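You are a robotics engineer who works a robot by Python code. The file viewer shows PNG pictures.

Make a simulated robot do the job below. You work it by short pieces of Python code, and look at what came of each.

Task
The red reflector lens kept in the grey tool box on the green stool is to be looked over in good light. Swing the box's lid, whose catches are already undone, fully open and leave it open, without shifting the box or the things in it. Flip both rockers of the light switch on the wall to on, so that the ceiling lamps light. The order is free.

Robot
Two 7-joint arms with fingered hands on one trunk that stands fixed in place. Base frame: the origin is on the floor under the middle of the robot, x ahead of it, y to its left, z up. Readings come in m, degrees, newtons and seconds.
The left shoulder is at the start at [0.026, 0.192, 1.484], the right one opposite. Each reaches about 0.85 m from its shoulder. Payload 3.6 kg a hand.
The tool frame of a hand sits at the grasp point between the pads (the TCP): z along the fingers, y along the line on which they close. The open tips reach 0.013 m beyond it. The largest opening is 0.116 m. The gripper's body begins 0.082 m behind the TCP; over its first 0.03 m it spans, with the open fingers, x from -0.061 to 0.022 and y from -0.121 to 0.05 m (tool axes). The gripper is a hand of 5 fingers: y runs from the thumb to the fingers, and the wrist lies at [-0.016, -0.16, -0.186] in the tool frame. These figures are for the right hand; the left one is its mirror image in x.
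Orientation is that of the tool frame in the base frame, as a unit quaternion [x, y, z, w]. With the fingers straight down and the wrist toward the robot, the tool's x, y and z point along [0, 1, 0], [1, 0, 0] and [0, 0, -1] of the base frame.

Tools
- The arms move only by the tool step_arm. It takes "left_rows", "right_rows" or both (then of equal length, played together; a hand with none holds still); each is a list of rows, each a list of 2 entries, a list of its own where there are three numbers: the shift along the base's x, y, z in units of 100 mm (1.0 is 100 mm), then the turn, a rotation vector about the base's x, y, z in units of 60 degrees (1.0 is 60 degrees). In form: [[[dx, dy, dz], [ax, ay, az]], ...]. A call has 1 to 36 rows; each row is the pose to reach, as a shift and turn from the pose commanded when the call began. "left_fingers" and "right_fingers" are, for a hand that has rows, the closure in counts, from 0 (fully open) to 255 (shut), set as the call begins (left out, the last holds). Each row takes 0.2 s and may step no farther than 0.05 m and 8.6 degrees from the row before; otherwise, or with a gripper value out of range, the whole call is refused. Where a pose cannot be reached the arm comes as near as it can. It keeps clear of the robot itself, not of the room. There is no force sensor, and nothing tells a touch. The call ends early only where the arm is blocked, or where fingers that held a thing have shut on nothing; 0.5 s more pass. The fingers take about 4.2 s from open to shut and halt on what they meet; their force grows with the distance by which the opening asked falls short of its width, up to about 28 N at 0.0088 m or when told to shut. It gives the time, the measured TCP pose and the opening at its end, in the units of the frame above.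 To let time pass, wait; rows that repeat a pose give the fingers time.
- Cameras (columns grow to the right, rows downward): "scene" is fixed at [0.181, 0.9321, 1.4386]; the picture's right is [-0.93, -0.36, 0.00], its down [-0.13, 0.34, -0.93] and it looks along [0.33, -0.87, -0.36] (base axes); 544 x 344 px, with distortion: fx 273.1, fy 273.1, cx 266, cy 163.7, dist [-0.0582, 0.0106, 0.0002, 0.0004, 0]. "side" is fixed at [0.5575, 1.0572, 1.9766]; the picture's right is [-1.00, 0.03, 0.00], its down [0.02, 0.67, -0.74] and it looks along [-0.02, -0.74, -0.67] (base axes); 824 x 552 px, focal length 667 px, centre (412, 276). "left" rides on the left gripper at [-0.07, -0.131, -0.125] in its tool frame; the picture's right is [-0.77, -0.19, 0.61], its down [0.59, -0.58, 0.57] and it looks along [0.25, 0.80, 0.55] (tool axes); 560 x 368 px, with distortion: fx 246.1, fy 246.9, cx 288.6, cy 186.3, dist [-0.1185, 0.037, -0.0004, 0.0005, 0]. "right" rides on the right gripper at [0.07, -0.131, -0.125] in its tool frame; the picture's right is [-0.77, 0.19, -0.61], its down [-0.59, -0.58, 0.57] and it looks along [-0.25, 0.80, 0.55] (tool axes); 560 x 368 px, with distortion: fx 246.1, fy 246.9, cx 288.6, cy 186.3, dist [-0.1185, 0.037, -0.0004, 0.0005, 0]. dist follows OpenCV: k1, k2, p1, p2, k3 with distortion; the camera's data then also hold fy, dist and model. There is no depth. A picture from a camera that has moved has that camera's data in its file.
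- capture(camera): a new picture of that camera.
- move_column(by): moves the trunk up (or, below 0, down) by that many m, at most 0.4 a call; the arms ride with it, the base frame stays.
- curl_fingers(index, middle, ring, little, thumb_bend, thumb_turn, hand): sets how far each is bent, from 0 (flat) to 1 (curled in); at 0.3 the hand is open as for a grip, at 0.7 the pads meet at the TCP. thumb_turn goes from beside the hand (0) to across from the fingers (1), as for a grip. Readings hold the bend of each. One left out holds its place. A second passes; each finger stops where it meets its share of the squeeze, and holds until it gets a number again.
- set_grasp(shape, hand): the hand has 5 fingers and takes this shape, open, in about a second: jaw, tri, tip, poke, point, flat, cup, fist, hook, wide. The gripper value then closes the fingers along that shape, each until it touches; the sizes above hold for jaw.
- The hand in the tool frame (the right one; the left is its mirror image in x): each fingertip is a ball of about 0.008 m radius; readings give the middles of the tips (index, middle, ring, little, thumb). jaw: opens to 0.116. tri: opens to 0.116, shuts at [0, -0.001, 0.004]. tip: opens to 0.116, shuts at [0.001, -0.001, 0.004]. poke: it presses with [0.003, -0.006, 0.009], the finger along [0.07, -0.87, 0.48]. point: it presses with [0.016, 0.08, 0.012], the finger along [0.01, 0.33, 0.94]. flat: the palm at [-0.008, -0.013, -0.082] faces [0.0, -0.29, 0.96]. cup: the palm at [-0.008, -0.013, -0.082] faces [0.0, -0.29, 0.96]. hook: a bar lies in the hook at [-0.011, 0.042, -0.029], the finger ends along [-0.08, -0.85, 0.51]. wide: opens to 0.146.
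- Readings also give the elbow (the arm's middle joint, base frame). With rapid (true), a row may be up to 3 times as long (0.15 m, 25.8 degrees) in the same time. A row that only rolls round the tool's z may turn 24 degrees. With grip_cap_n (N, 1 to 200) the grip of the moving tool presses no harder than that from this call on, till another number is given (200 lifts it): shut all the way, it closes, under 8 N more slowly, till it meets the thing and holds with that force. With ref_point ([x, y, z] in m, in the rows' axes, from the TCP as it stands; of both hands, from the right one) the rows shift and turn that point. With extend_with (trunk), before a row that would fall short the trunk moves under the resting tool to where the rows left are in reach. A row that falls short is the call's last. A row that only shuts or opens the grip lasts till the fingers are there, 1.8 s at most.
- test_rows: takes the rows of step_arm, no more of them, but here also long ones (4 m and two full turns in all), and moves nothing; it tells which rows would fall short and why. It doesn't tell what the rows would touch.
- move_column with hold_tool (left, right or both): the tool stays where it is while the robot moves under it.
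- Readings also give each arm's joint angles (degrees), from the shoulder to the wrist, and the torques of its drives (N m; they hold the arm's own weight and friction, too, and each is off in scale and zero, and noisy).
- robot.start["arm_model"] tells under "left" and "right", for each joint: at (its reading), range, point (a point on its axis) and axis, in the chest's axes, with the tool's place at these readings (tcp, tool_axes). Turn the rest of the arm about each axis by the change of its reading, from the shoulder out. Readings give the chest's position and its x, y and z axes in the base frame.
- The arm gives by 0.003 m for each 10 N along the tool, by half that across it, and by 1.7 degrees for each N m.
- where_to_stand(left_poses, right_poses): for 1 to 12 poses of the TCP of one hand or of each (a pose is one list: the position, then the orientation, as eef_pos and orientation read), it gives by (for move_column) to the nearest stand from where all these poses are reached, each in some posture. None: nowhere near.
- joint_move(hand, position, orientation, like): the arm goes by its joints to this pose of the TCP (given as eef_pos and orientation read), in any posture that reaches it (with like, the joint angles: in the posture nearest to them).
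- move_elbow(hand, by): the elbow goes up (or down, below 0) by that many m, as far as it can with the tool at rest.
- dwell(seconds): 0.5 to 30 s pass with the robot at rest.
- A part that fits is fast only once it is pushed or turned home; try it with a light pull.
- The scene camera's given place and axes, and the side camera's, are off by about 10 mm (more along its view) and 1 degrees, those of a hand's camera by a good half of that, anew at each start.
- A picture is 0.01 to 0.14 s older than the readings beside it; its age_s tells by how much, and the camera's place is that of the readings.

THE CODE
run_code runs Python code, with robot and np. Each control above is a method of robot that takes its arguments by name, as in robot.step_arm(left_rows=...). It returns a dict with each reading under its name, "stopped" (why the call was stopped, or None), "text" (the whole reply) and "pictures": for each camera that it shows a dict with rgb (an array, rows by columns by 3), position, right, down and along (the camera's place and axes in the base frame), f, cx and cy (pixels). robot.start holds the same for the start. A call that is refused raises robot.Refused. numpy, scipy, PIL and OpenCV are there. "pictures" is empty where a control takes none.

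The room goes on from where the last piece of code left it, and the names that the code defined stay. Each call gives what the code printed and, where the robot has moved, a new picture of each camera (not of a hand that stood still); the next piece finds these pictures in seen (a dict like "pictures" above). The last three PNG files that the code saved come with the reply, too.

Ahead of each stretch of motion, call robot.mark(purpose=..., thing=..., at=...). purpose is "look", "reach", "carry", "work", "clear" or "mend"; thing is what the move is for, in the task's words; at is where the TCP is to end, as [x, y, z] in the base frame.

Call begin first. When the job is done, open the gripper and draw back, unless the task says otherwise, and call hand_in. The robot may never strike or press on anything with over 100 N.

Request:
begin()

```text
The code runs in /workdir/runs/start0.
t: 0.0
left_eef_pos: [0.4067, 0.3383, 1.4802]
left_orientation: [0.707, 0.707, 0.0, 0.001]
left_finger_gap: 0.1159
left_shape: jaw
left_bend: [0.3, 0.3, 0.3, 0.3, 0.3, 0.98]
left_fingertips: [[-0.009, 0.066, 0.0057], [0.0096, 0.0661, 0.0056], [0.0277, 0.0656, -0.0006], [0.0435, 0.0662, -0.0199], [-0.0001, -0.0674, 0.0043]]
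left_joint angles: [15.7, 85.5, 29.0, 124.9, 82.0, -90.4, 36.1]
left_joint torques: [7.74, 10.29, 5.41, -0.64, -0.84, 1.28, -0.12]
left_elbow: [0.0796, 0.5002, 1.4847]
right_eef_pos: [0.5916, -0.0889, 1.4585]
right_orientation: [0.707, 0.707, 0.0, 0.0]
right_finger_gap: 0.1158
right_shape: jaw
right_bend: [0.3, 0.3, 0.3, 0.3, 0.3, 0.98]
right_fingertips: [[0.0087, 0.0656, 0.0053], [-0.01, 0.0658, 0.0046], [-0.0279, 0.0657, -0.0005], [-0.0443, 0.0663, -0.0197], [-0.0002, -0.0671, 0.0039]]
right_joint angles: [88.5, 55.3, -57.1, 101.8, -120.5, 84.9, -116.4]
right_joint torques: [22.83, 4.38, 6.48, -0.67, -1.63, -0.7, -0.03]
right_elbow: [0.3008, -0.3508, 1.5589]
trunk travel left (down, up): [-0.676, 0.087]
chest position: [0.001, -0.0, 1.4824]
chest axes: [[1.0, 0.0, -0.0022], [0.0, 1.0, -0.0002], [0.0022, 0.0002, 1.0]]
at 0 s; pictures: scene, right, left, side
```

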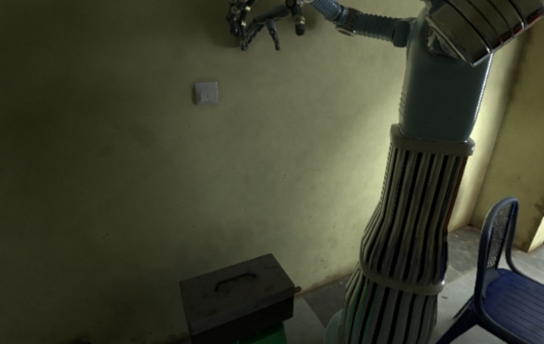

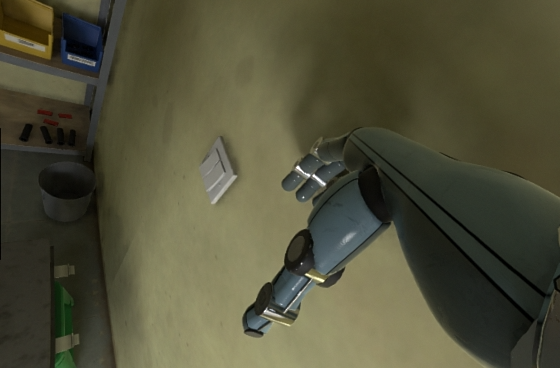

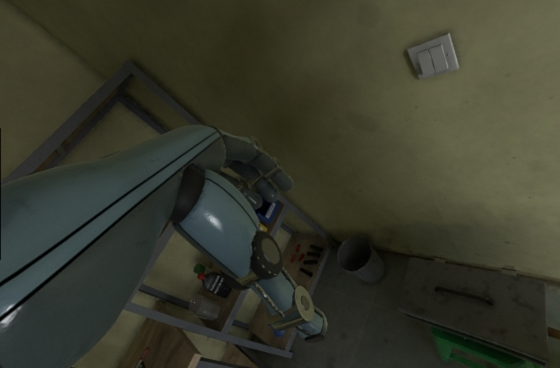

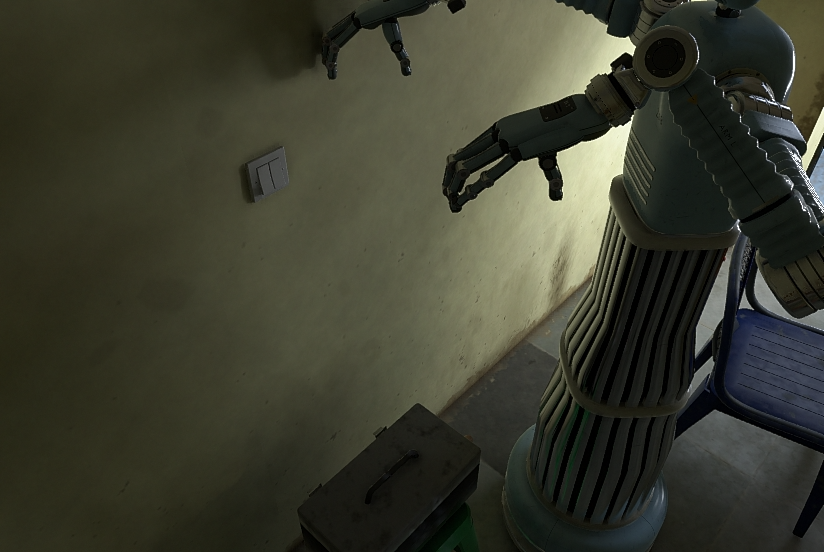

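```python
import numpy as np, cv2, json
from PIL import Image
S=robot.start
print(S.keys())
for k,v in S['pictures'].items():
    print(k,{a:(b if a!='rgb' else b.shape) for a,b in v.items()})
print(json.dumps(S['arm_model'],default=str))
def crop(p,box,scale,name,gamma=0.6):
    im=p['rgb'] if isinstance(p,dict) else p
    x0,y0,x1,y1=box
    c=im[y0:y1,x0:x1].astype(np.float32)/255
    c=np.clip(c/ max(np.percentile(c,99.7),0.05),0,1)**gamma
    c=cv2.resize(c,None,fx=scale,fy=scale,interpolation=cv2.INTER_CUBIC)
    Image.fromarray((np.clip(c,0,1)*255).astype(np.uint8)).save(name)
P0=S['pictures']
crop(P0['side'],(270,380,510,552),4,'a.png')
crop(P0['scene'],(160,235,320,344),6,'b.png')
crop(P0['left'],(380,230,560,368),5,'c.png')
```

```text
dict_keys(['stopped', 'text', 't', 'left_eef_pos', 'left_orientation', 'left_finger_gap', 'left_shape', 'left_bend', 'left_fingertips', 'left_joint angles', 'left_joint torques', 'left_elbow', 'right_eef_pos', 'right_orientation', 'right_finger_gap', 'right_shape', 'right_bend', 'right_fingertips', 'right_joint angles', 'right_joint torques', 'right_elbow', 'trunk travel left (down, up)', 'chest position', 'chest axes', 'pictures', 'arm_model'])
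scene {'position': array([0.181 , 0.9321, 1.4386]), 'right': array([-0.9339, -0.3576,  0.    ]), 'down': array([-0.1301,  0.3398, -0.9315]), 'along': array([ 0.3331, -0.8699, -0.3638]), 'f': 273.1, 'cx': 266.0, 'cy': 163.7, 'fy': 273.1, 'dist': array([-0.0582,  0.0106,  0.0002,  0.0004,  0.    ]), 'model': 'radial', 'age_s': 0.035, 'rgb': (344, 544, 3)}
right {'position': array([ 0.4593, -0.0189,  1.5844]), 'right': array([ 0.1889, -0.7681,  0.6119]), 'down': array([-0.5764, -0.5912, -0.5641]), 'along': array([ 0.7951, -0.2461, -0.5543]), 'f': 246.1, 'cx': 288.6, 'cy': 186.3, 'fy': 246.9, 'dist': array([-0.1185,  0.037 , -0.0004,  0.0005,  0.    ]), 'model': 'radial', 'age_s': 0.048, 'rgb': (368, 560, 3)}
left {'position': array([0.2752, 0.2702, 1.6068]), 'right': array([-0.188 , -0.7692, -0.6108]), 'down': array([-0.5772,  0.5897, -0.5649]), 'along': array([ 0.7947,  0.2463, -0.5548]), 'f': 246.1, 'cx': 288.6, 'cy': 186.3, 'fy': 246.9, 'dist': array([-0.1185,  0.037 , -0.0004,  0.0005,  0.    ]), 'model': 'radial', 'age_s': 0.05, 'rgb': (368, 560, 3)}
side {'position': array([0.5575, 1.0572, 1.9766]), 'right': array([-0.9994,  0.0332,  0.    ]), 'down': array([ 0.0222,  0.6683, -0.7436]), 'along': array([-0.0247, -0.7432, -0.6686]), 'f': 666.6, 'cx': 412.0, 'cy': 276.0, 'age_s': 0.031, 'rgb': (552, 824, 3)}
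{"left": {"at": [15.68, 85.45, 28.99, 124.87, 81.98, -90.42, 36.11], "range": [[-66.0, 170.0], [-23.0, 147.0], [-147.0, 147.0], [2.0, 144.0], [-164.0, 164.0], [-115.0, 115.0], [-172.0, 172.0]], "point": [[0.0196, 0.1243, 0.0001], [0.0251, 0.1921, 0.0009], [0.0344, 0.285, -0.0053], [0.0773, 0.5011, 0.0005], [0.1409, 0.4701, 0.0664], [0.2454, 0.3546, 0.1851], [0.2864, 0.3547, 0.1484]], "axis": [[0.0001, -0.9553, -0.2957], [0.9627, -0.0799, 0.2584], [-0.1001, -0.9928, 0.0659], [0.6863, -0.1169, -0.7178], [-0.5338, 0.5894, -0.6064], [-0.3934, -0.8078, -0.4389], [-0.7446, 0.0, 0.6675]], "slides": [false, false, false, false, false, false, false], "tcp": [0.406, 0.3385, -0.0009], "tool_axes": [[0.0, 1.0, 0.0001], [1.0, 0.0, 0.0022], [0.0022, 0.0001, -1.0]]}, "right": {"at": [88.47, 55.3, -57.09, 101.8, -120.47, 84.95, -116.36], "range": [[-66.0, 170.0], [-23.0, 147.0], [-147.0, 147.0], [2.0, 144.0], [-164.0, 164.0], [-115.0, 115.0], [-172.0, 172.0]], "point": [[0.0196, -0.1249, 0.0001], [0.0397, -0.1871, 0.0188], [0.1133, -0.2429, 0.034], [0.3006, -0.3501, 0.0785], [0.3595, -0.2801, 0.11], [0.43, -0.1053, 0.1631], [0.471, -0.1053, 0.1263]], "axis": [[-0.0001, -0.9554, 0.2953], [-0.0264, -0.2952, -0.9551], [0.7865, -0.5959, 0.1624], [-0.3131, -0.158, 0.9365], [0.3603, 0.8926, 0.271], [-0.5986, 0.444, -0.6667], [0.7444, 0.0009, -0.6678]], "slides": [false, false, false, false, false, false, false], "tcp": [0.5905, -0.0889, -0.023], "tool_axes": [[-0.0007, 1.0, 0.0006], [1.0, 0.0007, 0.0018], [0.0018, 0.0006, -1.0]]}}
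at 0 s; pictures: a.png, b.png, c.png
```

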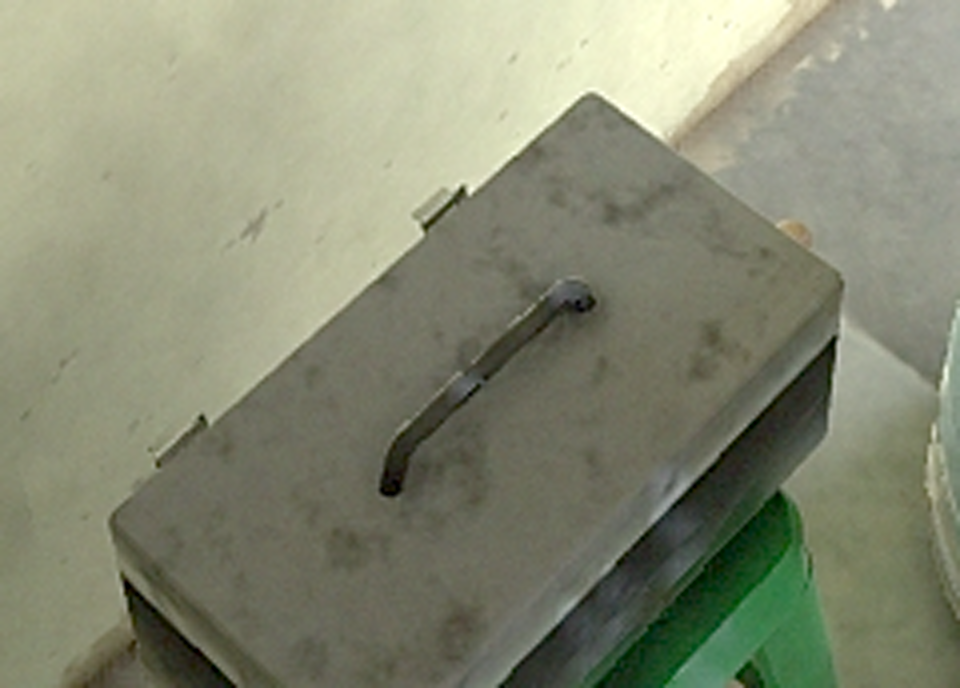

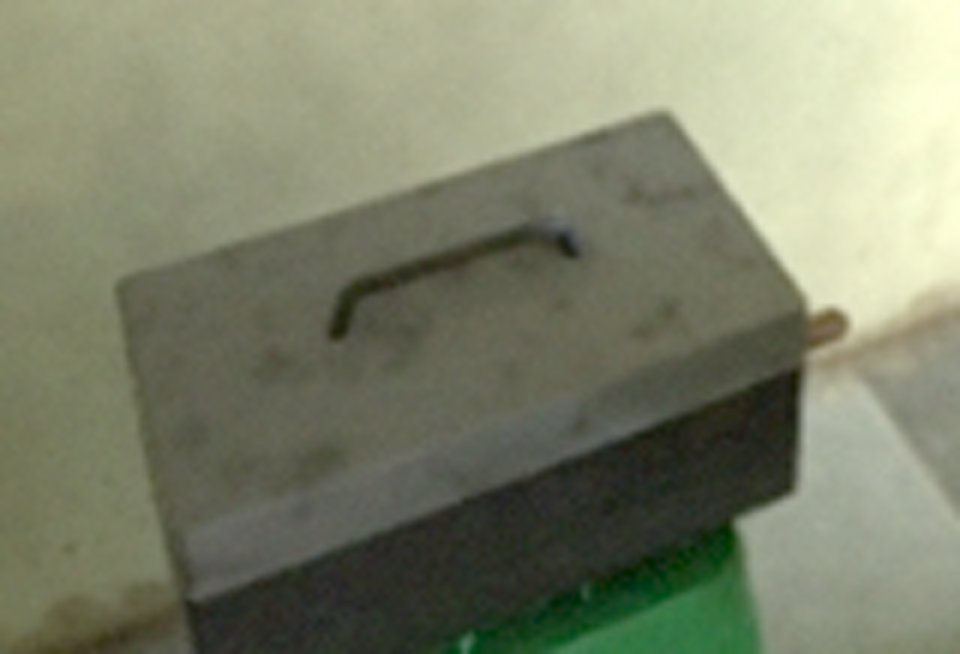

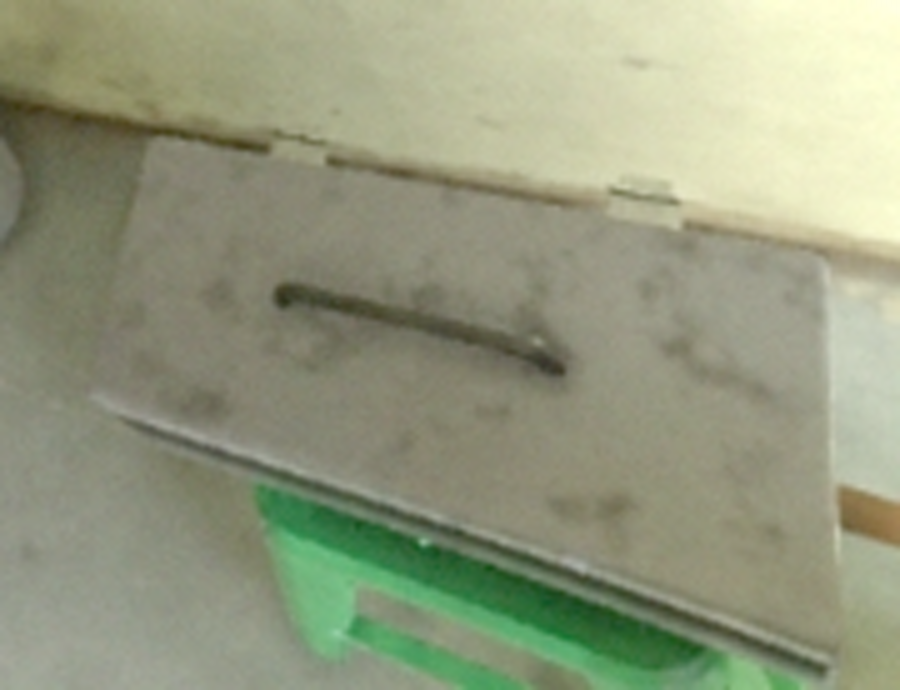

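```python
crop(P0['right'],(0,225,130,368),6,'a.png')
def tile(items,name,gamma=0.6):
    ims=[]
    for p,box,scale in items:
        x0,y0,x1,y1=box
        c=p['rgb'][y0:y1,x0:x1].astype(np.float32)/255
        c=np.clip(c/ max(np.percentile(c,99.7),0.05),0,1)**gamma
        ims.append(np.clip(cv2.resize(c,None,fx=scale,fy=scale,interpolation=cv2.INTER_CUBIC),0,1))
    H=max(i.shape[0] for i in ims)
    ims=[np.pad(i,((0,H-i.shape[0]),(0,0),(0,0))) for i in ims]
    Image.fromarray((np.hstack(ims)*255).astype(np.uint8)).save(name)
tile([(P0['side'],(235,135,305,215),10),(P0['scene'],(185,72,230,112),15)],'b.png')
tile([(P0['left'],(395,20,470,95),10),(P0['right'],(190,130,250,210),10)],'c.png')
```

```text
at 0 s; pictures: a.png, b.png, c.png
```

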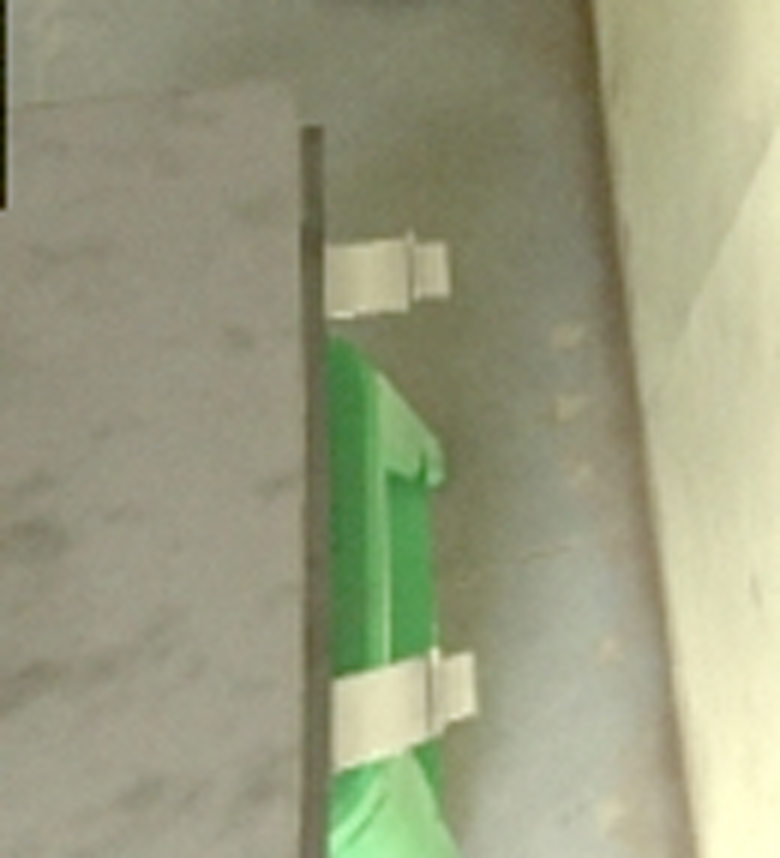

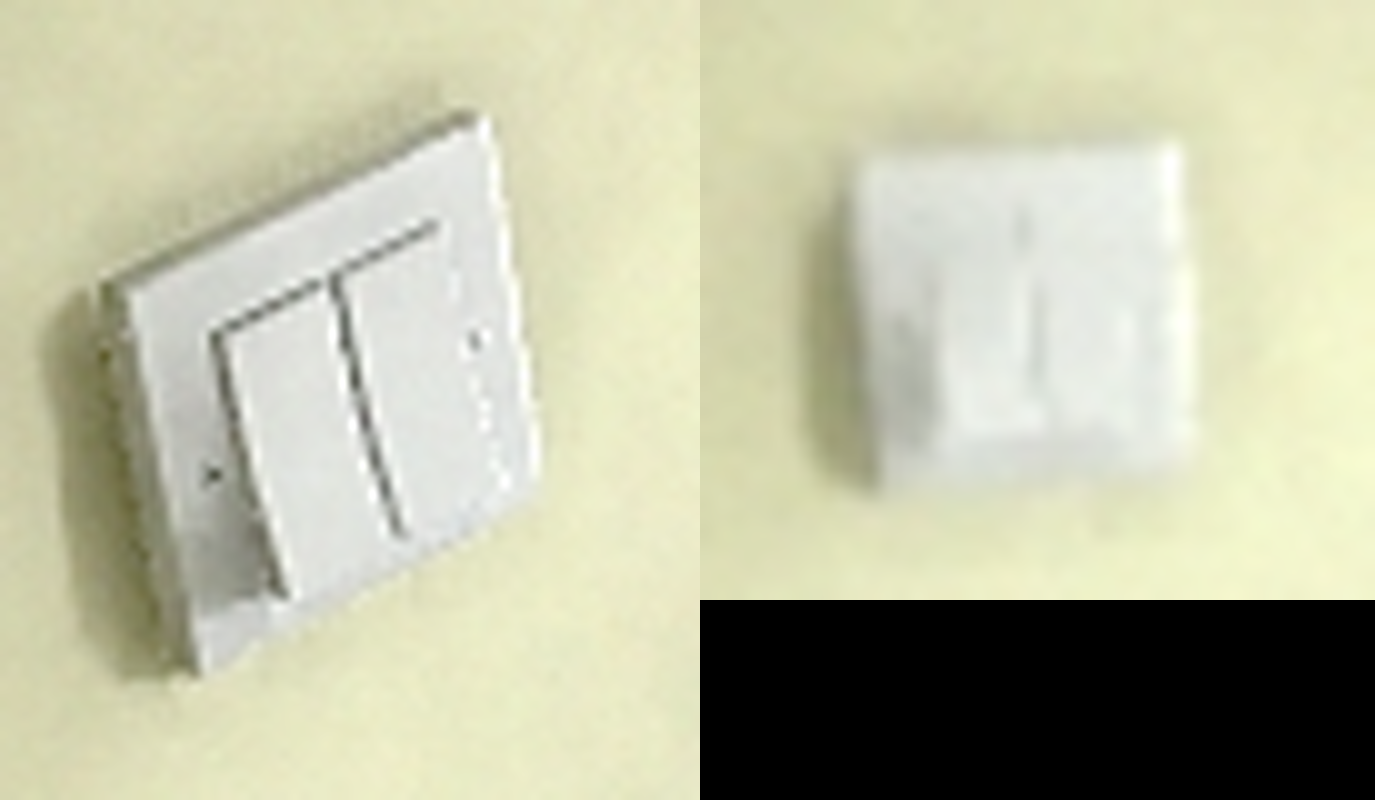

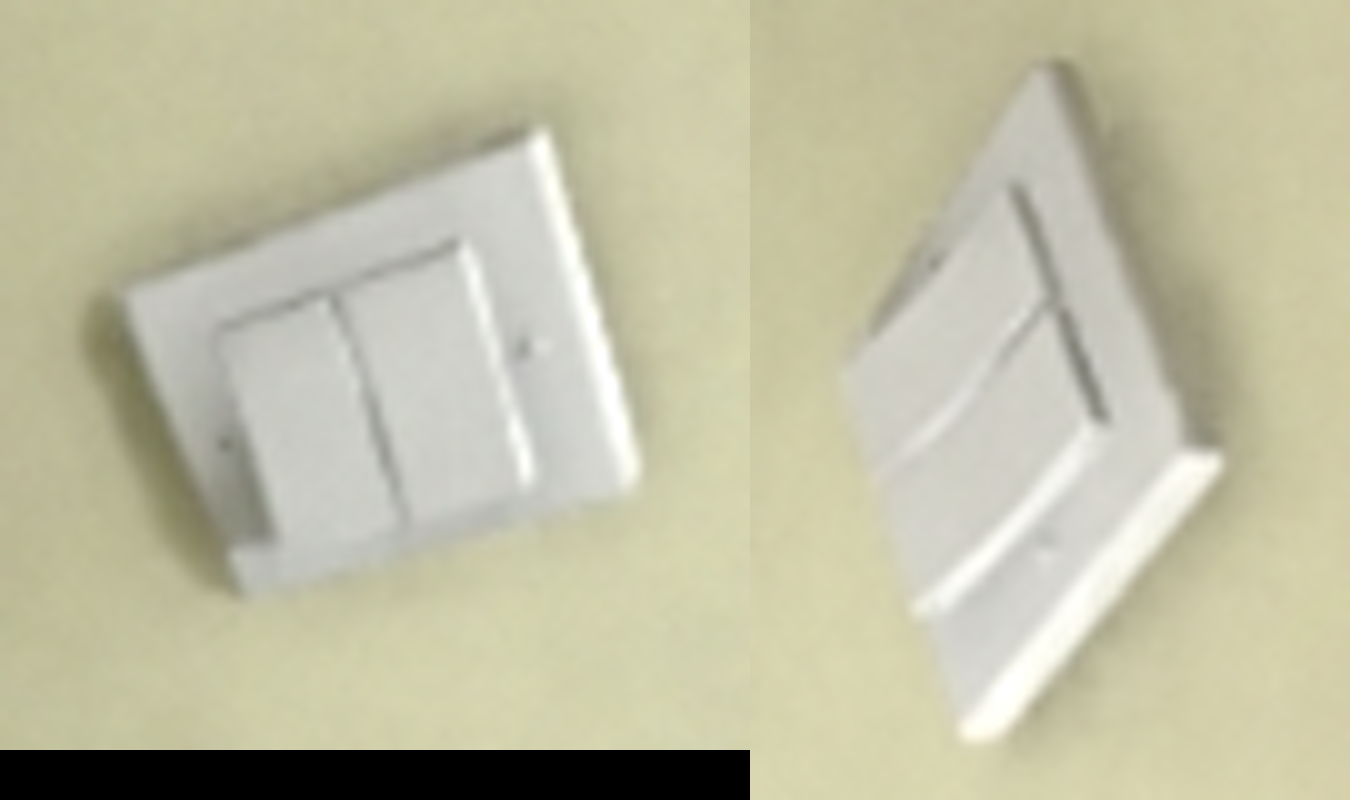

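```python
from scipy.spatial.transform import Rotation as Rot
from scipy.optimize import least_squares
def camR(p): 
    M=np.array([p['right'],p['down'],p['along']]).T
    U,_,Vt=np.linalg.svd(M); return U@Vt
def proj(p,X,corr=None):
    R=camR(p); c=np.array(p['position'],float)
    if corr is not None:
        c=c+R@corr[:3]; R=R@Rot.from_rotvec(corr[3:]).as_matrix()
    X=np.atleast_2d(X); q=(X-c)@R
    x=q[:,0]/q[:,2]; y=q[:,1]/q[:,2]
    if 'dist' in p:
        k1,k2,p1,p2,k3=p['dist']; r2=x*x+y*y; f=1+k1*r2+k2*r2**2+k3*r2**3
        x,y=x*f+2*p1*x*y+p2*(r2+2*x*x), y*f+p1*(r2+2*y*y)+2*p2*x*y
    return np.stack([p['f']*x+p['cx'],p.get('fy',p['f'])*y+p['cy']],1)
def tri(obs,corrs=None,x0=(0.6,0,0.8)):
    f=lambda X: np.concatenate([(proj(p,X,None if corrs is None else corrs[n])[0]-uv) for n,p,uv in obs])
    r=least_squares(f,x0); return r.x,r.fun
pts={
'TL':dict(side=(248,164.2),scene=(195.8,82.3),left=(407.2,49.7),right=(219,136.5)),
'TR':dict(side=(283.2,147.2),scene=(217,81.5),left=(448,33.2),right=(233.5,175.2)),
'BR':dict(side=(288.8,182.8),scene=(217.9,103),left=(457.2,69),right=(211.2,203.5)),
'BL':dict(side=(255.3,202.5),scene=(197,104.8),left=(419.3,79.8),right=(199,167.2)),
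'RT':dict(side=(268.5,162.8),left=(428.3,49.5),right=(220.5,160.0)),
'RB':dict(side=(275.4,188.8),left=(435.7,72.2),right=(202.7,178.2)),
'A':dict(side=(418,403),scene=(270.8,253.3),left=(545.6,281.4)),
'B':dict(side=(480.75,450),scene=(294.2,285.5),left=(546.4,361)),
'C':dict(side=(297.5,510),scene=(179.7,282.5),left=(410,257.6),right=(49.5,239.2)),
'D':dict(scene=(191.2,324.2),left=(398.6,309)),
'H1':dict(side=(270+390/4,380+490/4),scene=(160+338/6,235+335/6),left=(380+283/5,230+302/5)),
'H2':dict(side=(270+583/4,380+305/4),scene=(160+572/6,235+254/6),left=(380+557/5,230+370/5)),
}
np.set_printoptions(precision=4,suppress=True,linewidth=160)
for k,o in pts.items():
    X,r=tri([(n,P0[n],np.array(uv)) for n,uv in o.items()]); print(k,X,r.round(1))
def pose(r,h): return np.array(r[h+'_eef_pos']),Rot.from_quat(r[h+'_orientation']).as_matrix()
def tips(r,h):
    p,R=pose(r,h); return p+np.array(r[h+'_fingertips'])@R.T
def overlay(p,box,scale,name,Xs=None,corr=None,gamma=0.6,lines=None):
    x0,y0,x1,y1=box
    c=p['rgb'][y0:y1,x0:x1].astype(np.float32)/255
    c=np.clip(c/ max(np.percentile(c,99.7),0.05),0,1)**gamma
    c=(np.clip(cv2.resize(c,None,fx=scale,fy=scale,interpolation=cv2.INTER_CUBIC),0,1)*255).astype(np.uint8).copy()
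    if Xs is not None:
        for u,v in proj(p,Xs,corr):
            cv2.circle(c,(int((u-x0)*scale),int((v-y0)*scale)),3,(255,0,0),-1)
    if lines is not None:
        for a,b in lines:
            L=proj(p,np.linspace(a,b,12),corr); L=((L-[x0,y0])*scale).astype(np.int32)
            cv2.polylines(c,[L],False,(255,255,0),1)
    Image.fromarray(c).save(name)
T=np.vstack([tips(S,'left'),tips(S,'right')])
overlay(P0['side'],(300,0,600,230),4,'a.png',T)
overlay(P0['scene'],(210,0,330,70),8,'b.png',T)
```

```text
TL [0.8163 0.0198 1.3296] [ 0.8 -3.1  1.   6.  -2.7  1.1  0.6  0.1]
TR [ 0.7577 -0.0389  1.33  ] [ 1.9 -3.9  0.8  5.6 -3.3  2.3  1.6  0.4]
BR [ 0.7579 -0.039   1.247 ] [ 1.6 -2.1  1.1  5.  -2.7  0.4  1.2 -0.1]
BL [0.8168 0.0196 1.2447] [ 0.7 -2.7  1.6  5.4 -2.4  1.   0.8 -0.4]
RT [ 0.7864 -0.0082  1.3117] [ 0.4 -1.9 -2.5  1.8  0.6  1.7]
RB [ 0.7805 -0.0024  1.2577] [ 0.4 -1.8 -3.1  1.7  0.7  2.2]
A [0.5035 0.009  0.6058] [ 1.5 -2.2  1.7  4.3 -1.6 -2.2]
B [0.3563 0.1611 0.6174] [ 3.5 -2.1  1.2  4.2 -0.9 -3.5]
C [0.7874 0.2973 0.6101] [-0.9 -1.6  0.   2.6 -0.7 -1.6 -1.3  0.9]
D [0.6279 0.4377 0.6297] [ 1.4  0.6 -1.  -1.1]
H1 [0.6285 0.2865 0.6144] [ 1.1 -1.8 -0.1  3.4 -1.5 -2. ]
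H2 [0.5149 0.1701 0.6122] [ 1.8 -1.9  0.8  3.9 -1.7 -2.8]
at 0 s; pictures: a.png, b.png
```

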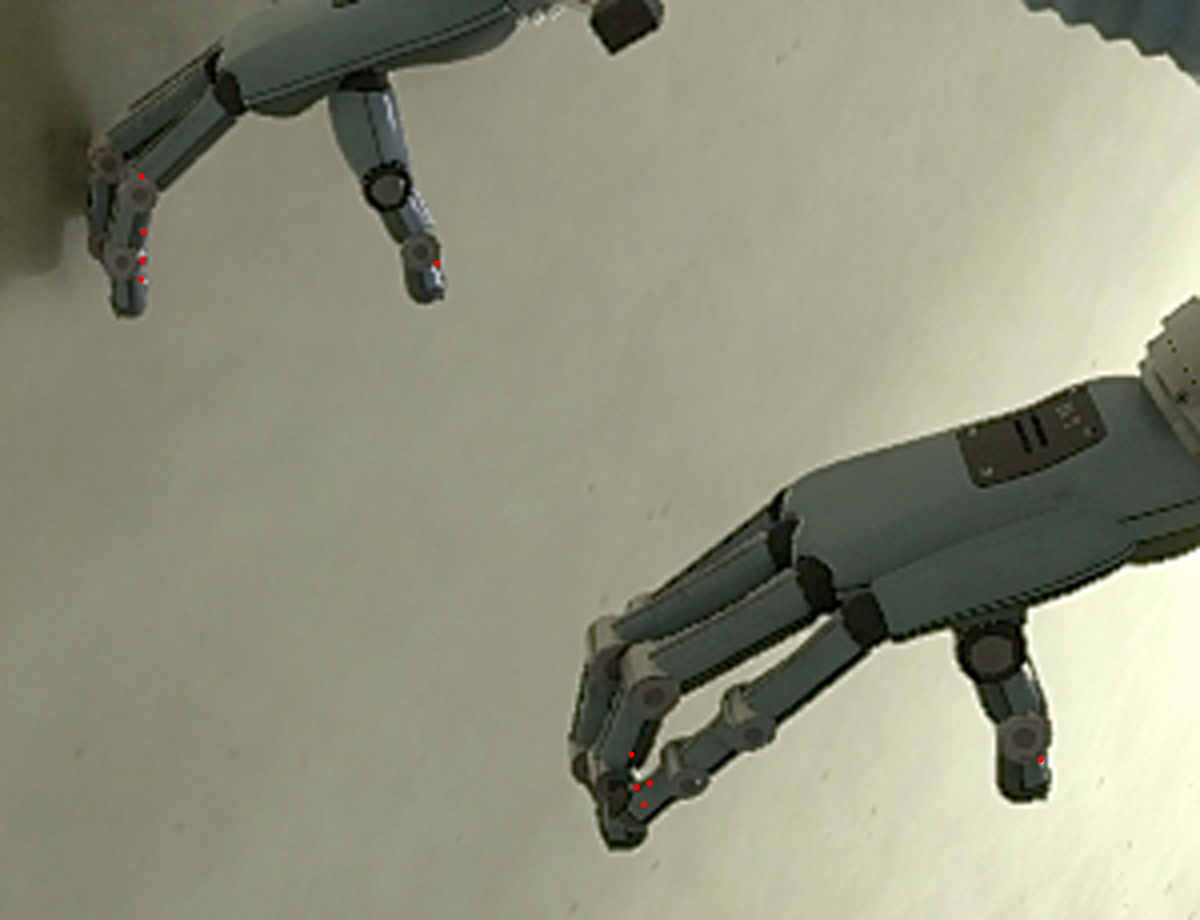

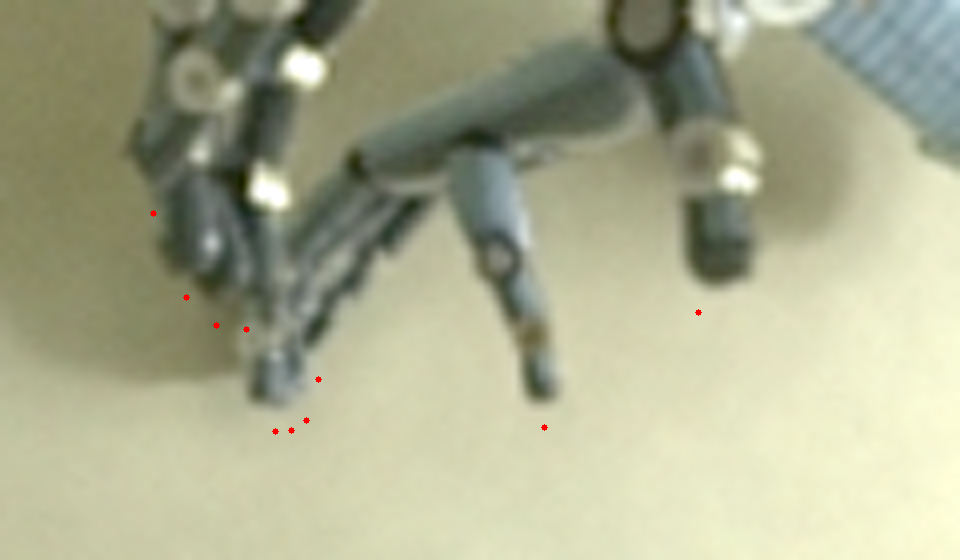

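```python
TL_,TR_=tips(S,'left'),tips(S,'right')
known=[('side',P0['side'],TR_[0],(332.2,75.5)),('side',P0['side'],TR_[4],(406.5,71.7)),('side',P0['side'],TL_[4],(555.7,195.7)),('side',P0['side'],TL_[2],(455.5,207)),
('scene',P0['scene'],TR_[4],(277.6,48)),('scene',P0['scene'],TR_[0],(243.5,48.5)),('scene',P0['scene'],TL_[4],(300,32))]
obs=[(k,n,P0[n],np.array(uv),0.7) for k,o in pts.items() for n,uv in o.items()]
cams=['side','scene','left','right']
def model(v):
    sx,sy,sz,sa,sw,sh=v[:6]; bx,by,bz,ba,bl,bw,hl=v[6:13]
    c=np.array([sx,sy,sz]); t=np.array([np.cos(sa),np.sin(sa),0]); z=np.array([0,0,1.]); n=np.cross(z,t)
    M=dict(TL=c+t*sw/2+z*sh/2,TR=c-t*sw/2+z*sh/2,BR=c-t*sw/2-z*sh/2,BL=c+t*sw/2-z*sh/2)
    M['RT']=c+z*v[13]+n*v[14]; M['RB']=c+z*v[15]+n*v[16]
    b=np.array([bx,by,bz]); u=np.array([np.cos(ba),np.sin(ba),0]); w=np.cross(z,u)
    M.update(A=b-u*bl/2-w*bw/2,B=b-u*bl/2+w*bw/2,C=b+u*bl/2-w*bw/2,D=b+u*bl/2+w*bw/2,H1=b+u*hl/2,H2=b-u*hl/2)
    return M
v0=np.array([.787,-.01,1.288,.785,.085,.085,.57,.23,.61,.785,.4,.21,.16,.025,0,-.025,.008])
def BA(free=()):
    def res(x):
        C={n:x[6*i:6*i+6] for i,n in enumerate(cams)}; M=model(x[24:41]); r=[]
        for j,k in enumerate(free): M[k]=x[41+3*j:44+3*j]
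        for n in cams:
            s=1 if n in('side','scene') else 0.55
            r.append(C[n]/(s*np.array([.007,.007,.012,.012,.012,.012])))
        for k,n,p,uv,s in obs: r.append((proj(p,M[k],C[n])[0]-uv)/s)
        for n,p,X,uv in known: r.append((proj(p,X,C[n])[0]-uv)/(1.0 if n in('side','scene') else 2.0))
        return np.concatenate(r)
    r=least_squares(res,np.r_[np.zeros(24),v0,np.ravel([free[k] for k in free])],loss='soft_l1',f_scale=2)
    sd=np.sqrt(np.diag(np.linalg.inv(r.jac.T@r.jac)))
    return {n:r.x[6*i:6*i+6] for i,n in enumerate(cams)},r.x[24:],sd[24:],r
CORR,v,sd,r=BA()
print(CORR);print(v);print(sd);print(r.fun.round(1))
overlay(P0['right'],(220,120,400,350),4,'a.png',TR_,CORR['right'])
overlay(P0['left'],(180,120,360,350),4,'b.png',TL_,CORR['left'])
```

```text
{'side': array([ 0.0067, -0.0068, -0.0042,  0.0007, -0.0018,  0.0038]), 'scene': array([-0.0101,  0.0025,  0.0094, -0.0112,  0.0109,  0.004 ]), 'left': array([ 0.0012, -0.0018,  0.0062,  0.0007, -0.0045, -0.0066]), 'right': array([ 0.0046, -0.0018, -0.0039, -0.0001, -0.0044, -0.0032])}
[ 0.7843 -0.0084  1.2927  0.7961  0.0815  0.0835  0.5727  0.2277  0.6167  0.7916  0.394   0.204   0.1602  0.0275  0.0037 -0.0258  0.012 ]
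[0.0021 0.0033 0.0024 0.0135 0.001  0.0011 0.0036 0.0043 0.0081 0.0047 0.0033 0.0021 0.002  0.0013 0.0014 0.0015 0.0015]
[ 1.  -1.  -0.4  0.1 -0.2  0.3 -1.4  0.4  0.8 -0.9  0.9  0.3  0.3 -0.5  0.9  0.1 -0.7 -1.   1.2 -0.5 -0.6 -0.  -0.7 -0.5 -0.   0.3 -0.1  0.3 -0.1 -0.4 -0.2
  0.   0.2 -0.7 -0.6 -0.  -0.1  1.   0.7 -0.   0.3  2.  -0.  -0.   0.8  0.   0.3 -0.6  0.2 -0.2  0.9 -0.3  0.2  0.2  0.4 -1.2 -0.1  0.   0.  -0.7 -0.5  0.4
 -0.1 -0.3 -0.9 -0.1 -0.2  0.9 -0.8  0.3  0.3 -0.1 -2.   0.8  0.1  0.2  0.4  0.3  2.1 -1.  -0.2 -0.5  0.4 -1.4  1.1  0.5 -0.4  0.4 -1.4  0.6 -1.3 -0.4  0.
  0.  -0.1 -0.2  0.2 -0.   0.4  0.3  0.6  0.  -0.2 -0.2  0.  -0.2 -0.6 -0.7 -0.5 -0.3  0.9  0.1 -0.   0.2 -0.1  0.4 -0.5  0.2]
at 0 s; pictures: a.png, b.png
```

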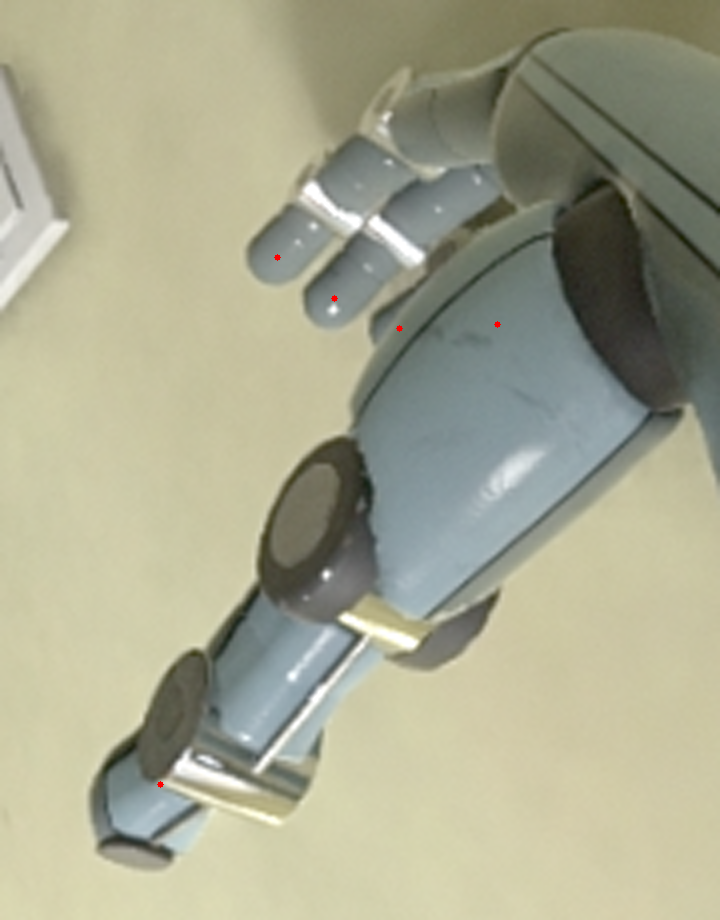

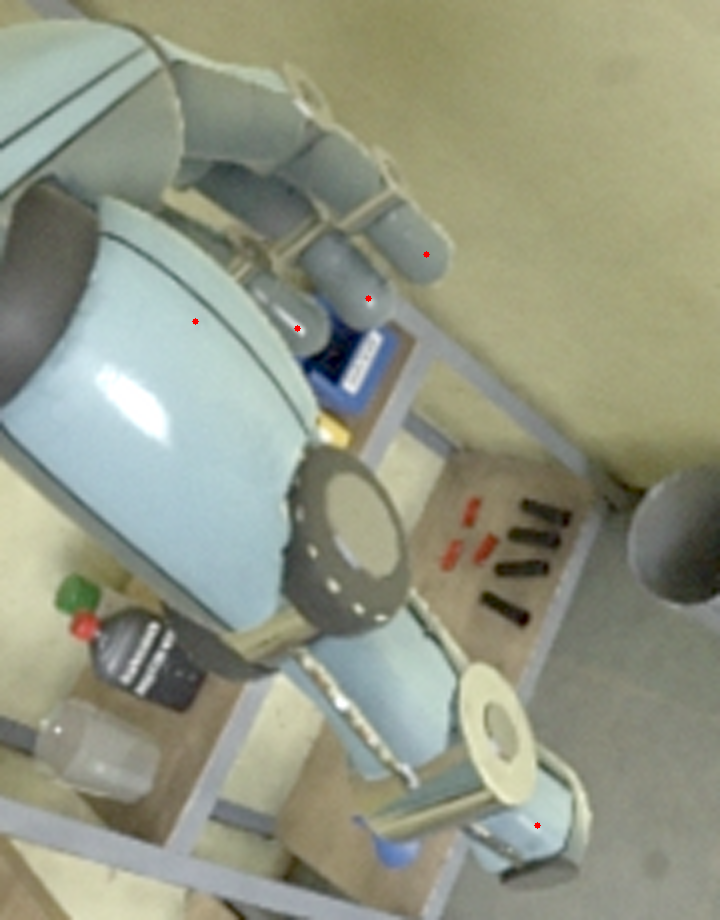

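```python
known+= [('right',P0['right'],TR_[0],(220+275/4,120+257/4)),('right',P0['right'],TR_[1],(220+331/4,120+301/4)),('left',P0['left'],TL_[0],(180+424/4,120+257/4)),('left',P0['left'],TL_[1],(180+367/4,120+302/4))]
CORR,v,sd,r=BA(); print(v)
bc=v[6:9]; U=np.array([np.cos(v[9]),np.sin(v[9]),0]); Z=np.array([0,0,1.]); W=np.cross(Z,U)
tobox=lambda X:(np.array(X)-bc)@np.array([U,W,Z]).T
def T3(**o):
    X,r=tri([(n,P0[n],np.array(uv)) for n,uv in o.items()],CORR); return X,tobox(X),r.round(1)
print('brown',T3(side=(469.5,437.5),scene=(300,288.7)))
print('h sh1',T3(side=(270+400/4,380+447/4),scene=(160+355/6,235+288/6),left=(380+287/5,230+291/5)))
print('h sh2',T3(side=(270+567/4,380+290/4),scene=(160+545/6,235+227/6),left=(380+535/5,230+350/5)))
print('skirt B',T3(side=(270+838/4,380+338/4),scene=(160+803/6,235+365/6)))
print('bottom B',T3(side=(270+829/4,380+432/4),scene=(160+795/6,235+490/6)))
AM=S['arm_model']
def fk(h,q,chest=None):
    m=AM[h]; R=np.eye(3); t=np.zeros(3); P=[]
    for i in range(7):
        p=np.array(m['point'][i]); a=np.array(m['axis'][i]); a=a/np.linalg.norm(a)
        P.append(R@p+t)
        Ri=Rot.from_rotvec(a*np.radians(q[i]-m['at'][i])).as_matrix()
        t=t+R@(p-Ri@p); R=R@Ri
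    tcp=R@np.array(m['tcp'])+t; Rt=R@np.array(m['tool_axes']).T; P=np.array(P)
    if chest is not None:
        cp,cR=chest; return cp+cR@tcp,cR@Rt,cp+P@cR.T
    return tcp,Rt,P
chestof=lambda r:(np.array(r['chest position']),np.array(r['chest axes']).T)
for h in('left','right'): print(fk(h,S[h+'_joint angles'],chestof(S)))
def P7(p,R): return [float(a) for a in np.r_[p,Rot.from_matrix(R).as_quat()]]
hinge=bc+W*0.102-Z*0.035
R0=np.array([np.cross(-W,-Z),-W,-Z]).T
lidR=lambda a: Rot.from_rotvec(-U*np.radians(a)).as_matrix()
print(lidR(90)@(-W))
bar=bc+Z*0.028
for ha0,ha1 in[(0,105),(0,75),(10,80),(20,70),(0,90)]:
    ps=[P7(hinge+lidR(a)@(bar-hinge),lidR(ha0+(ha1-ha0)*a/105)@R0) for a in np.linspace(0,105,6)]
    print(ha0,ha1,robot.where_to_stand(left_poses=ps)['text'])
R2=np.array([np.cross(W,-Z),W,-Z]).T
ps=[P7(hinge+lidR(a)@(bar-hinge),lidR(a)@R2) for a in np.linspace(0,105,6)]
print(robot.where_to_stand(left_poses=ps)['text']);print(robot.where_to_stand(right_poses=ps)['text'])
```

```text
[ 0.7846 -0.0088  1.2927  0.7961  0.0815  0.0835  0.5732  0.2272  0.6162  0.7916  0.3942  0.2041  0.1603  0.0275  0.0037 -0.0258  0.012 ]
brown (array([0.3666, 0.0129, 0.4548]), array([-0.2977, -0.0036, -0.1614]), array([-0.1,  0.2,  0.3, -0.3]))
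h sh1 (array([0.622 , 0.2772, 0.65  ]), array([0.0699, 0.0004, 0.0338]), array([ 0.2, -0.2, -0.8,  0.2,  0.3,  0.1]))
h sh2 (array([0.5275, 0.175 , 0.6398]), array([-0.0692, -0.0042,  0.0235]), array([-0.2,  0.2,  1.8,  0.1, -0.6, -0.6]))
skirt B (array([0.3626, 0.1663, 0.5684]), array([-0.1913,  0.1071, -0.0479]), array([ 0.2, -0.4, -0.5,  0.5]))
bottom B (array([0.3612, 0.1617, 0.451 ]), array([-0.1956,  0.1048, -0.1652]), array([-0.1,  0.2,  0.2, -0.2]))
(array([0.4069, 0.3383, 1.4809]), array([[ 0.0007,  1.    ,  0.0007],
       [ 1.    , -0.0007,  0.0009],
       [ 0.0009,  0.0007, -1.    ]]), array([[0.0206, 0.1243, 1.4824],
       [0.0261, 0.1921, 1.4832],
       [0.0354, 0.285 , 1.4771],
       [0.0783, 0.5011, 1.4829],
       [0.142 , 0.47  , 1.5487],
       [0.2466, 0.3544, 1.6671],
       [0.2876, 0.3545, 1.6303]]))
(array([ 0.5916, -0.0887,  1.4585]), array([[-0.0017,  1.    ,  0.0009],
       [ 1.    ,  0.0017,  0.0001],
       [ 0.0001,  0.0009, -1.    ]]), array([[ 0.0206, -0.1249,  1.4825],
       [ 0.0407, -0.1871,  1.5012],
       [ 0.1144, -0.2429,  1.5162],
       [ 0.3018, -0.35  ,  1.5604],
       [ 0.3607, -0.28  ,  1.5918],
       [ 0.4313, -0.1052,  1.6447],
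       [ 0.4723, -0.1052,  1.6079]]))
[ 0. -0.  1.]
0 105 by: -0.6
0 75 by: -0.6
10 80 by: -0.6
20 70 by: -0.6
0 90 by: -0.6
by: -0.6
by: None
at 0 s; pictures: scene, side
```

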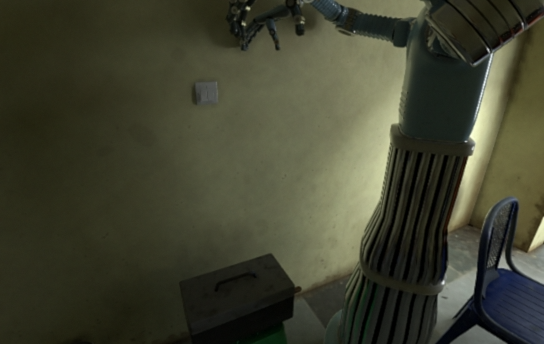

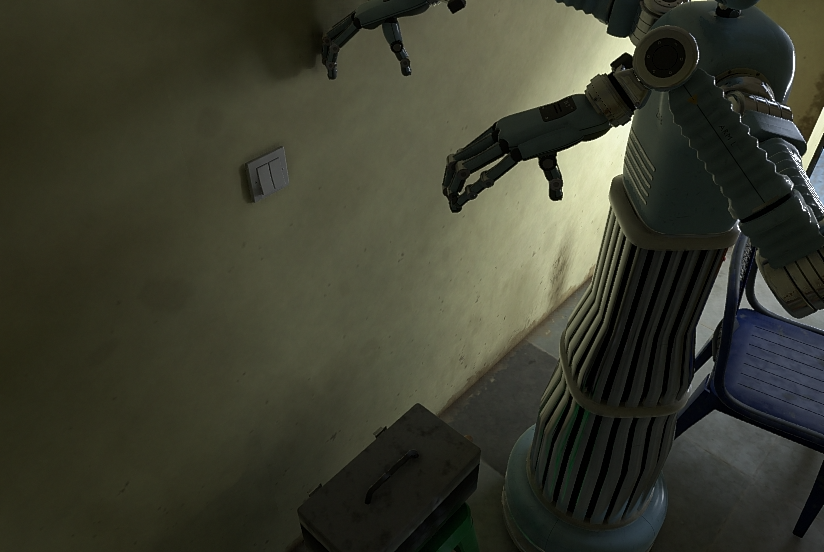

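```python
from scipy.spatial.transform import Slerp
def mkrows(p0,R0_,poses):
    return [[[float(a) for a in (p-p0)/0.1],[float(a) for a in np.degrees(Rot.from_matrix(R@R0_.T).as_rotvec())/60]] for p,R in poses]
def ease(n):
    s=np.arange(1,n+1)/n; return 0.5*s+0.5*(1-np.cos(np.pi*s))/2
def line(p0,Ra,p1,Rb,dl=0.03,da=6.0,n=None):
    rv=Rot.from_matrix(Rb@Ra.T).as_rotvec()
    if n is None: n=int(max(np.ceil(np.linalg.norm(p1-p0)/dl),np.ceil(np.degrees(np.linalg.norm(rv))/da),1))
    return [(p0+(p1-p0)*s,Rot.from_rotvec(rv*s).as_matrix()@Ra) for s in ease(n)]
sw=v[:3].copy(); Tw=np.array([np.cos(0.792),np.sin(0.792),0]); Nw=np.cross(Z,Tw)
Rdown=np.array([[0,1,0],[1,0,0],[0,0,-1.]]).T
def handR(yaw,pitch,roll=0):
    # pitch: nose-up turn from fingers-down; roll about the heading
    return Rot.from_euler('z',yaw,degrees=True).as_matrix()@Rot.from_euler('x',roll,degrees=True).as_matrix()@Rot.from_euler('y',-pitch,degrees=True).as_matrix()@Rdown
tipP=np.array([-0.016,0.08,0.012]); fdir=np.array([-0.01,0.33,0.94])
pL,RL=pose(S,'left'); pR,RR=pose(S,'right')
for yaw,pitch,roll in[(-35,50,0),(-30,45,0),(-40,55,0),(-40,55,-30),(-30,55,-45),(-25,55,-70)]:
    R=handR(yaw,pitch,roll); p=sw-Z*0.018-R@tipP
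    t=robot.test_rows(left_rows=mkrows(pL,RL,line(pL,RL,p,R)))
    print(yaw,pitch,roll,R@fdir,p+R@np.array([.016,-.16,-.186]),t['text'],robot.where_to_stand(left_poses=[P7(p,R)])['text'])
print(t.keys())
for p in([0.45,-0.08,1.4585],[0.42,-0.1,1.4585],[0.5,-0.05,1.4585]):
    print(robot.test_rows(right_rows=mkrows(pR,RR,line(pR,RR,np.array(p),RR)))['text'])
crop(P0['side'],(470,100,824,552),2.4,'a.png',0.5)
crop(P0['scene'],(280,0,544,344),3,'b.png',0.5)
```

```text
-35 50 0 [ 0.7579 -0.5429 -0.3514] [0.5524 0.1929 1.2182] every row is in reach
left fingertips at the last pose, as now bent (base frame): [[0.777, 0.006, 1.27], [0.788, 0.021, 1.27], [0.795, 0.038, 1.273], [0.792, 0.06, 1.286], [0.711, 0.063, 1.169]] by: -0.4
-30 45 0 [ 0.7727 -0.4577 -0.4313] [0.5324 0.1738 1.245 ] every row is in reach
left fingertips at the last pose, as now bent (base frame): [[0.776, 0.005, 1.271], [0.785, 0.022, 1.271], [0.791, 0.039, 1.275], [0.787, 0.06, 1.289], [0.698, 0.06, 1.178]] by: -0.3
-40 55 0 [ 0.7284 -0.6243 -0.2688] [0.5755 0.2085 1.1917] left hand would fall short: row 18 (row 18: the arm is stretched; short by 0.009 m and 1.0 degrees; the last pose is in reach with the trunk moved by -0.15 m; with extend_with the robot looks for a place from which the rows are in reach)
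left fingertips at the last pose, as now bent (base frame): [[0.779, 0.006, 1.269], [0.791, 0.02, 1.269], [0.799, 0.037, 1.271], [0.797, 0.06, 1.283], [0.725, 0.062, 1.16]] by: -0.4
-40 55 -30 [ 0.6429 -0.7262 -0.2278] [0.546  0.1734 1.1868] every row is in reach
left fingertips at the last pose, as now bent (base frame): [[0.776, 0.002, 1.266], [0.786, 0.015, 1.257], [0.794, 0.031, 1.25], [0.794, 0.056, 1.252], [0.687, 0.016, 1.168]] by: -0.4
-30 55 -45 [ 0.7322 -0.6504 -0.183 ] [0.5069 0.1099 1.1934] every row is in reach
left fingertips at the last pose, as now bent (base frame): [[0.773, -0.002, 1.266], [0.78, 0.01, 1.252], [0.783, 0.025, 1.242], [0.779, 0.05, 1.239], [0.671, -0.024, 1.183]] by: -0.2
-25 55 -70 [ 0.7612 -0.6375 -0.0826] [0.4845 0.0572 1.2163] every row is in reach
left fingertips at the last pose, as now bent (base frame): [[0.77, -0.007, 1.267], [0.773, -0.001, 1.249], [0.773, 0.009, 1.233], [0.765, 0.031, 1.222], [0.659, -0.064, 1.221]] by: -0.2
dict_keys(['stopped', 'text', 'every row is in reach', 'left fingertips at the last pose, as now bent (base frame)', 'pictures'])
every row is in reach
right fingertips at the last pose, as now bent (base frame): [[0.516, -0.071, 1.454], [0.516, -0.09, 1.454], [0.516, -0.108, 1.459], [0.516, -0.124, 1.479], [0.383, -0.08, 1.455]]
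every row is in reach
right fingertips at the last pose, as now bent (base frame): [[0.486, -0.091, 1.454], [0.486, -0.11, 1.454], [0.486, -0.128, 1.459], [0.486, -0.144, 1.479], [0.353, -0.1, 1.455]]
every row is in reach
right fingertips at the last pose, as now bent (base frame): [[0.566, -0.041, 1.454], [0.566, -0.06, 1.454], [0.566, -0.078, 1.459], [0.566, -0.094, 1.479], [0.433, -0.05, 1.455]]
at 0 s; pictures: scene, side, a.png, b.png
```

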